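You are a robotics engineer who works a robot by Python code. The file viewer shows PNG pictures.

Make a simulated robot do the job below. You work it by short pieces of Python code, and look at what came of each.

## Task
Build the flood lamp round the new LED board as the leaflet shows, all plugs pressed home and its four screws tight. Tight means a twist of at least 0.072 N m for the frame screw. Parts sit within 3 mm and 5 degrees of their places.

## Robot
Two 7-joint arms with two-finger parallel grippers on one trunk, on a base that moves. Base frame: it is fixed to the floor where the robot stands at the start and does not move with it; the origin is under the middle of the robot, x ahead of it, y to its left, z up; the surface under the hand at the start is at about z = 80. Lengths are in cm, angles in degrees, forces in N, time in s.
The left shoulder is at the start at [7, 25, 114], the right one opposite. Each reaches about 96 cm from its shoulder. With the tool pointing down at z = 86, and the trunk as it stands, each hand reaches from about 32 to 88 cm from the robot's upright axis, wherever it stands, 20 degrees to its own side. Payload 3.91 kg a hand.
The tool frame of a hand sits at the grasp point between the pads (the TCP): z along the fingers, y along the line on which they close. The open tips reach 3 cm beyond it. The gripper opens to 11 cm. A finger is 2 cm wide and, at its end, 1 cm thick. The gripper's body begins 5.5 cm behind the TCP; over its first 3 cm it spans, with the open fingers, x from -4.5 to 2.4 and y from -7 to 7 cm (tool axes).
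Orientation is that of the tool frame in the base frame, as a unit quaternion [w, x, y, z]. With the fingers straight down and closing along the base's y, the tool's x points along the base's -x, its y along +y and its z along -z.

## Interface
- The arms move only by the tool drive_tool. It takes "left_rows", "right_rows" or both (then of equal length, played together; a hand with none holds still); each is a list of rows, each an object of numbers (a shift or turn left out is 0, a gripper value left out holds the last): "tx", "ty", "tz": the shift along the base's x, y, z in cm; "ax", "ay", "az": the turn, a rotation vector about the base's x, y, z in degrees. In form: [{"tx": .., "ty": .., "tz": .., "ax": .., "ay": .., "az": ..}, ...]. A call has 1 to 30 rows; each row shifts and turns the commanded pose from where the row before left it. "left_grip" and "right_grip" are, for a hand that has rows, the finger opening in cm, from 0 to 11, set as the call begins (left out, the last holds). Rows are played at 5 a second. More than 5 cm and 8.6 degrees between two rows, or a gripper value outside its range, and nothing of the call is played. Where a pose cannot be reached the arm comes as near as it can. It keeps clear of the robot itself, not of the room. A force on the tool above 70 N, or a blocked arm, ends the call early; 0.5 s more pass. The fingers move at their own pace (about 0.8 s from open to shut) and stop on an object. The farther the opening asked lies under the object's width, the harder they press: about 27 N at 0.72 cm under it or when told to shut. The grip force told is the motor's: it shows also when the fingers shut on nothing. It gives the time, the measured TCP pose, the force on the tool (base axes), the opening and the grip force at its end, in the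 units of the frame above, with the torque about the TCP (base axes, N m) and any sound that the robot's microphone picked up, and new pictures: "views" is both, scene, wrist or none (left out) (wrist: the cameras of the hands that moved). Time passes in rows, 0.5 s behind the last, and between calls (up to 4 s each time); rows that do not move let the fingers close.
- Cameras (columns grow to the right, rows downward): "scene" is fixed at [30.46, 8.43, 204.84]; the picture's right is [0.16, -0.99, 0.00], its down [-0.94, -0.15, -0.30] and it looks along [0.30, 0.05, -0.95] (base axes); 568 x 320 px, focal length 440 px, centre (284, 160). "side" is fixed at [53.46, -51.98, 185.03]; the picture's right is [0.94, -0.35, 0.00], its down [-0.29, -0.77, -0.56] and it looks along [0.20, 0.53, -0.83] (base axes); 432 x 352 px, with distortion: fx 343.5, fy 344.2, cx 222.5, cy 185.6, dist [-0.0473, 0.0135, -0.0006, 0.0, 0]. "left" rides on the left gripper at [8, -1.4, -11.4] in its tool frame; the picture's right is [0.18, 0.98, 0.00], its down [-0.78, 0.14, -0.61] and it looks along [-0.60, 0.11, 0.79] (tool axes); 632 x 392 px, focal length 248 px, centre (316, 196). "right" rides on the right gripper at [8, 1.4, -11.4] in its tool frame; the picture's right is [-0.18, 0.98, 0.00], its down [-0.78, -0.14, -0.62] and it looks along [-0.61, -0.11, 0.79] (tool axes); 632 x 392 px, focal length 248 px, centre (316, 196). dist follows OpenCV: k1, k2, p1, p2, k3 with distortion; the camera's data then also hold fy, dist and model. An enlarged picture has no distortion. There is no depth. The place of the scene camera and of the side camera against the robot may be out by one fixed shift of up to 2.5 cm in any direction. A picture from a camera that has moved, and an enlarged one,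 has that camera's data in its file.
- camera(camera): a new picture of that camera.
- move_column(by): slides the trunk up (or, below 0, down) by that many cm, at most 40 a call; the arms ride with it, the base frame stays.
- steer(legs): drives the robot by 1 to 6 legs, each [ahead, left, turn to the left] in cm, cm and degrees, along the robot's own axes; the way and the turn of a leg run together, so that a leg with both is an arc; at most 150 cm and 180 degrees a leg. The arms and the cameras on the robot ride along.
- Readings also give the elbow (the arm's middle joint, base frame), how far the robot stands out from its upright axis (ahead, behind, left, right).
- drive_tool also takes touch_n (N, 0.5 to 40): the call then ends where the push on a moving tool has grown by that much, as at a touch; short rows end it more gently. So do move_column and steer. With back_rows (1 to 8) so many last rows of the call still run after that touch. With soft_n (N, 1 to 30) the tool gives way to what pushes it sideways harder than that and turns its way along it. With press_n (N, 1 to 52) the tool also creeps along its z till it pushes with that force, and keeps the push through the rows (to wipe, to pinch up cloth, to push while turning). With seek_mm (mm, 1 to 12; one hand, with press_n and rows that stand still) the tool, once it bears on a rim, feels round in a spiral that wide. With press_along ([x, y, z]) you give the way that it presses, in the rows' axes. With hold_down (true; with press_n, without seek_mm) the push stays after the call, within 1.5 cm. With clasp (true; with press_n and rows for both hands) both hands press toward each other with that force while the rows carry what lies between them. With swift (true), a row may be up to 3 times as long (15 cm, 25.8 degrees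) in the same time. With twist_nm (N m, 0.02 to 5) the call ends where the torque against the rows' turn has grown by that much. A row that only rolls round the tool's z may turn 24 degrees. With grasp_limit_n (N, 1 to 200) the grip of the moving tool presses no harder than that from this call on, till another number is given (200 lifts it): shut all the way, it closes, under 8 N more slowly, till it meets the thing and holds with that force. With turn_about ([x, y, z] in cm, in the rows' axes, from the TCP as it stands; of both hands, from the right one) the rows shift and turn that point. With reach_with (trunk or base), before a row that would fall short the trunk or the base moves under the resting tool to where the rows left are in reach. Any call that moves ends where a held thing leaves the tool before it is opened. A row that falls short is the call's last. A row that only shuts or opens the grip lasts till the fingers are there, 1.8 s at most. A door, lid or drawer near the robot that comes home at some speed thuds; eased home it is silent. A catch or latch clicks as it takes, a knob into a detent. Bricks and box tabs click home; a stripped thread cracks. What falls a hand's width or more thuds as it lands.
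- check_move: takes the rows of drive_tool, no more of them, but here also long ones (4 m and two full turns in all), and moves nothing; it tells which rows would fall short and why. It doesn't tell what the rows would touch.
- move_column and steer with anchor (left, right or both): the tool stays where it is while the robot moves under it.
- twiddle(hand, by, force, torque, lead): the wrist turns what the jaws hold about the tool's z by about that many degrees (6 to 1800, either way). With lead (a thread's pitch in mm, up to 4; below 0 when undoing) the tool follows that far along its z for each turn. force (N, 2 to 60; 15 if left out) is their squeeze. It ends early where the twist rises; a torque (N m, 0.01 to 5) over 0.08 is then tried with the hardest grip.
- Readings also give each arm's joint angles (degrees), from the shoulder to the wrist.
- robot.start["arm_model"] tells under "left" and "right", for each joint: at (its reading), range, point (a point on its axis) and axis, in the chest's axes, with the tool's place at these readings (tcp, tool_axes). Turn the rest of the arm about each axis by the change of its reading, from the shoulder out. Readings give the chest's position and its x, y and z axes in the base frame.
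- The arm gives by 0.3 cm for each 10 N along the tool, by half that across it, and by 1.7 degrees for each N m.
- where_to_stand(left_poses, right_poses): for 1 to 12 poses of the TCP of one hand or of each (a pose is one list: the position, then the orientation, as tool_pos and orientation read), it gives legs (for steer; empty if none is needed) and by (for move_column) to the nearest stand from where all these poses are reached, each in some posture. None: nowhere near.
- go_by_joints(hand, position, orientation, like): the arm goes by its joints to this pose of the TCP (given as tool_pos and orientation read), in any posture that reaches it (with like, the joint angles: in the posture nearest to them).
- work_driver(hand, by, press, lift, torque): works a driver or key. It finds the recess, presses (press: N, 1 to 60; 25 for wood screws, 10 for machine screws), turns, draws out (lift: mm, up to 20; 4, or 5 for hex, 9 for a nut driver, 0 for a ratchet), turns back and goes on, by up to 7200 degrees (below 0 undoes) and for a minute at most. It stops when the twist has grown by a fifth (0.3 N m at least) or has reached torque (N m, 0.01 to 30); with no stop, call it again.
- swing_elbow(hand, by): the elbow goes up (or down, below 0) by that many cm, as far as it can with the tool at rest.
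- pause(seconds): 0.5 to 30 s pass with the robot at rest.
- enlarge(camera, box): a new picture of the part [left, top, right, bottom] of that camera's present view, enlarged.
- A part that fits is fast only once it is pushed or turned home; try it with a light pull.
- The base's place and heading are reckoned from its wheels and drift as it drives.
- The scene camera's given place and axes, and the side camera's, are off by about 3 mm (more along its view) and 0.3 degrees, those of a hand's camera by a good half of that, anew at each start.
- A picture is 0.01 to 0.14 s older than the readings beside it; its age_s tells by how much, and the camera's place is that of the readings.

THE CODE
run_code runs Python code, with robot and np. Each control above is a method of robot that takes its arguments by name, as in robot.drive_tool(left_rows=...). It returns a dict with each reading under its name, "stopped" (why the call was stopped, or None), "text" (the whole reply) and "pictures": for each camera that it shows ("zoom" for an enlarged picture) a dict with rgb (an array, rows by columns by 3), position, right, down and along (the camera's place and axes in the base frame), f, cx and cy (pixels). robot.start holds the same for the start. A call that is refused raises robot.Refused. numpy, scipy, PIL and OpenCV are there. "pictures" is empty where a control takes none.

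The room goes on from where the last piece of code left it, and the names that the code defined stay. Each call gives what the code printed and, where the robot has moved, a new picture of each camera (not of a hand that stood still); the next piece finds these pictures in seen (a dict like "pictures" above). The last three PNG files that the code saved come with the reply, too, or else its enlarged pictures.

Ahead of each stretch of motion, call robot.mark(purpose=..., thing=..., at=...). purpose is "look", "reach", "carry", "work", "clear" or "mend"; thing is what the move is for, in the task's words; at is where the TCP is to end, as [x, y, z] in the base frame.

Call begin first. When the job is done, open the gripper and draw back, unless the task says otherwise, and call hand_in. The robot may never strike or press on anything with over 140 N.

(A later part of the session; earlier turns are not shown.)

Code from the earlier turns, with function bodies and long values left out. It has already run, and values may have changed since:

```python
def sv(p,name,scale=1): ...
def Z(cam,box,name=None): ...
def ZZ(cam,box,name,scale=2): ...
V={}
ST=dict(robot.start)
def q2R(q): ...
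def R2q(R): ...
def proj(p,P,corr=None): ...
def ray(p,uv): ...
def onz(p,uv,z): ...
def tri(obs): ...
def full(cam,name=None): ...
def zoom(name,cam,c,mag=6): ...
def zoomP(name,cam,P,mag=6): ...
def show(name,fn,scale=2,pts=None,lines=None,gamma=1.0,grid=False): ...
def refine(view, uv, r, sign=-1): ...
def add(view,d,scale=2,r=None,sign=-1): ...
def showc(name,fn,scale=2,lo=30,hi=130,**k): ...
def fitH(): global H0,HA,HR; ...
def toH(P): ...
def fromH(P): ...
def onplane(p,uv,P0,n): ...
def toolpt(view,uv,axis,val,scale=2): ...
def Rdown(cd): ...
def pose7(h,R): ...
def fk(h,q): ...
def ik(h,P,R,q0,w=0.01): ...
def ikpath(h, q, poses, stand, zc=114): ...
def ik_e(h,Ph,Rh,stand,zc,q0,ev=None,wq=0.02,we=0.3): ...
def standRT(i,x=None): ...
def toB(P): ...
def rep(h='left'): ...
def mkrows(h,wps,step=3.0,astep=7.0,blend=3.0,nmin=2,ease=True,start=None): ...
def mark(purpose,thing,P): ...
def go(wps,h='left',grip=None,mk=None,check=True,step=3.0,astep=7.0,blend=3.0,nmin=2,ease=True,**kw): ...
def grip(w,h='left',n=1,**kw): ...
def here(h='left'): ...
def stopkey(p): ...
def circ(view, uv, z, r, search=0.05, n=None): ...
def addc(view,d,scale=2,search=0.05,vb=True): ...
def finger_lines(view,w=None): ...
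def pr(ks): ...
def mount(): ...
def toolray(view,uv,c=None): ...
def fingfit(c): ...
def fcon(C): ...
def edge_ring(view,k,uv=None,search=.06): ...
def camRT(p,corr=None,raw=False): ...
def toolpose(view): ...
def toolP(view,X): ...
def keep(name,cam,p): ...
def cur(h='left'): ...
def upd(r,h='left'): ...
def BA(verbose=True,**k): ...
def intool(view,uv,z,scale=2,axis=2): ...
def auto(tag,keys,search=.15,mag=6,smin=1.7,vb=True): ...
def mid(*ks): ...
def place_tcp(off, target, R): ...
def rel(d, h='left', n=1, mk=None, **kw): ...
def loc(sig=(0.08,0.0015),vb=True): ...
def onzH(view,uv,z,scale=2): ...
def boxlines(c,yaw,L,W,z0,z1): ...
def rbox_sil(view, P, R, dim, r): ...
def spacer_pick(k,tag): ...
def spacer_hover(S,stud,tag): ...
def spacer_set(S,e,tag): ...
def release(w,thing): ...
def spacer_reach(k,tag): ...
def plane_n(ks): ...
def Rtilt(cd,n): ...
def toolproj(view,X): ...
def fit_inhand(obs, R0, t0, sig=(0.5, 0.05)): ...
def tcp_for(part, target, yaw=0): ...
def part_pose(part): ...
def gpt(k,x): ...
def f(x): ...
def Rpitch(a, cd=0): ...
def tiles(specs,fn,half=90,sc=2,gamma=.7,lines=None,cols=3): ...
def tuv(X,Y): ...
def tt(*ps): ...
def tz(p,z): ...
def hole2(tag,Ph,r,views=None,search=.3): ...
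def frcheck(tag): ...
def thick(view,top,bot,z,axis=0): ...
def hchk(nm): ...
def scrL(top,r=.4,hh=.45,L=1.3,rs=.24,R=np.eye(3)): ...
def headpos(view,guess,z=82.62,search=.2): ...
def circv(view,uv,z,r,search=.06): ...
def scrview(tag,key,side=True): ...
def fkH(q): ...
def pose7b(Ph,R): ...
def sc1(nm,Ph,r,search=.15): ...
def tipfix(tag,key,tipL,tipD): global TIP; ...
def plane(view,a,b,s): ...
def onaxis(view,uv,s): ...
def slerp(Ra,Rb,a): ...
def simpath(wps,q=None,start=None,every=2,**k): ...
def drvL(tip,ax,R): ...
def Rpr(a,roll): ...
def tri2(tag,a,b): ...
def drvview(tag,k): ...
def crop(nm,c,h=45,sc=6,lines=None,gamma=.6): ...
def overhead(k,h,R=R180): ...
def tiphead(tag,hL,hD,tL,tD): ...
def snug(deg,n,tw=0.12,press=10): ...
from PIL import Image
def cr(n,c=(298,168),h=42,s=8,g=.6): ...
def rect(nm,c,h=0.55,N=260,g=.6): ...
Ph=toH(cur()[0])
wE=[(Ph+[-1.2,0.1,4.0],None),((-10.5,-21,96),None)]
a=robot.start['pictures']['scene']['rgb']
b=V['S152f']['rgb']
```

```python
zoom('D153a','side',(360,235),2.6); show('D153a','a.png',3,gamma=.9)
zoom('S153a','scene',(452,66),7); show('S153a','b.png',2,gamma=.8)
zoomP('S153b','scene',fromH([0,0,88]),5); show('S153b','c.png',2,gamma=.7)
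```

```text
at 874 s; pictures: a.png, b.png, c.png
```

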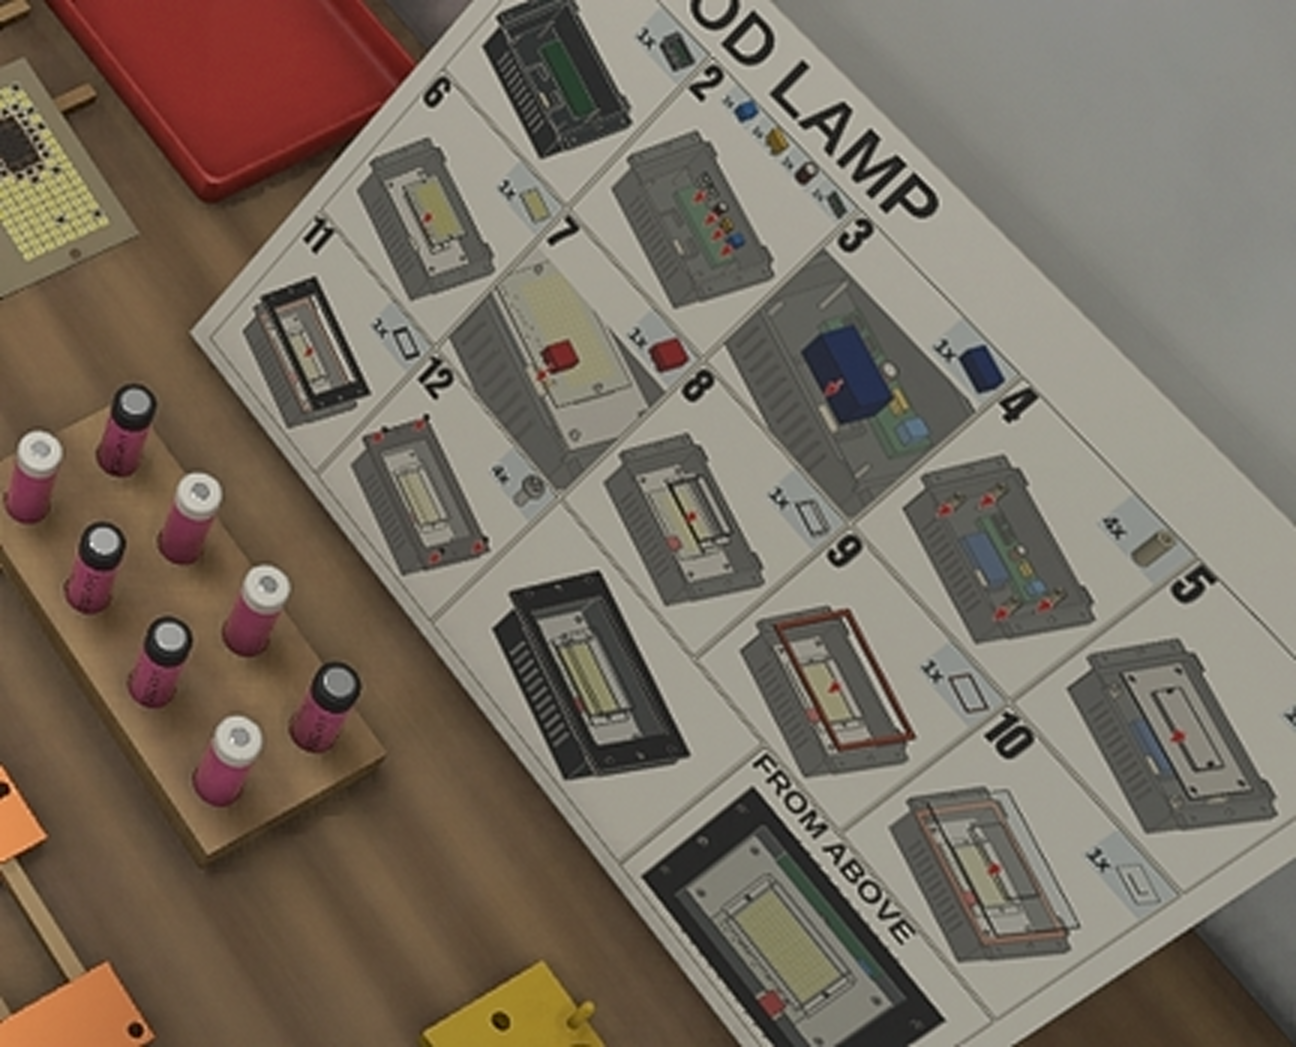

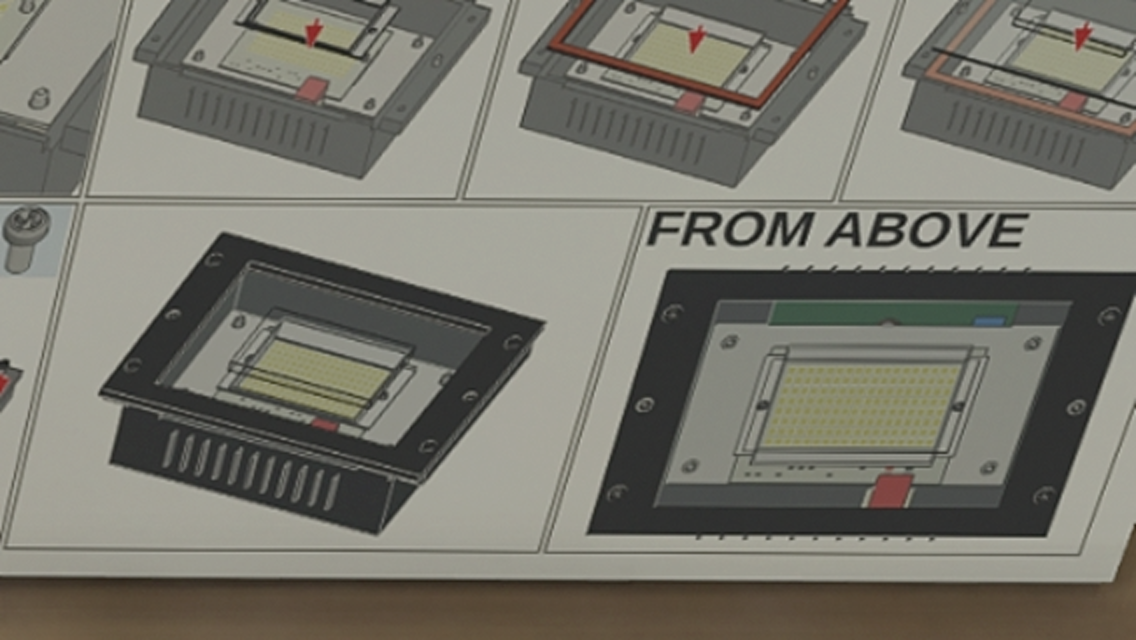

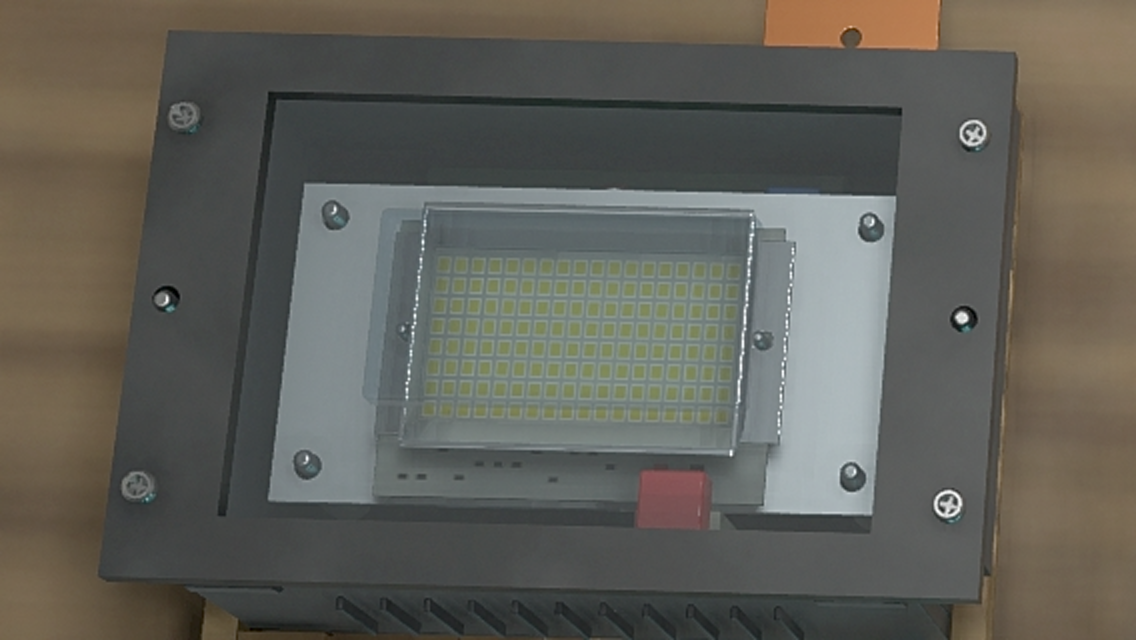

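Request:
hand_in()

```text
Handed in.
```

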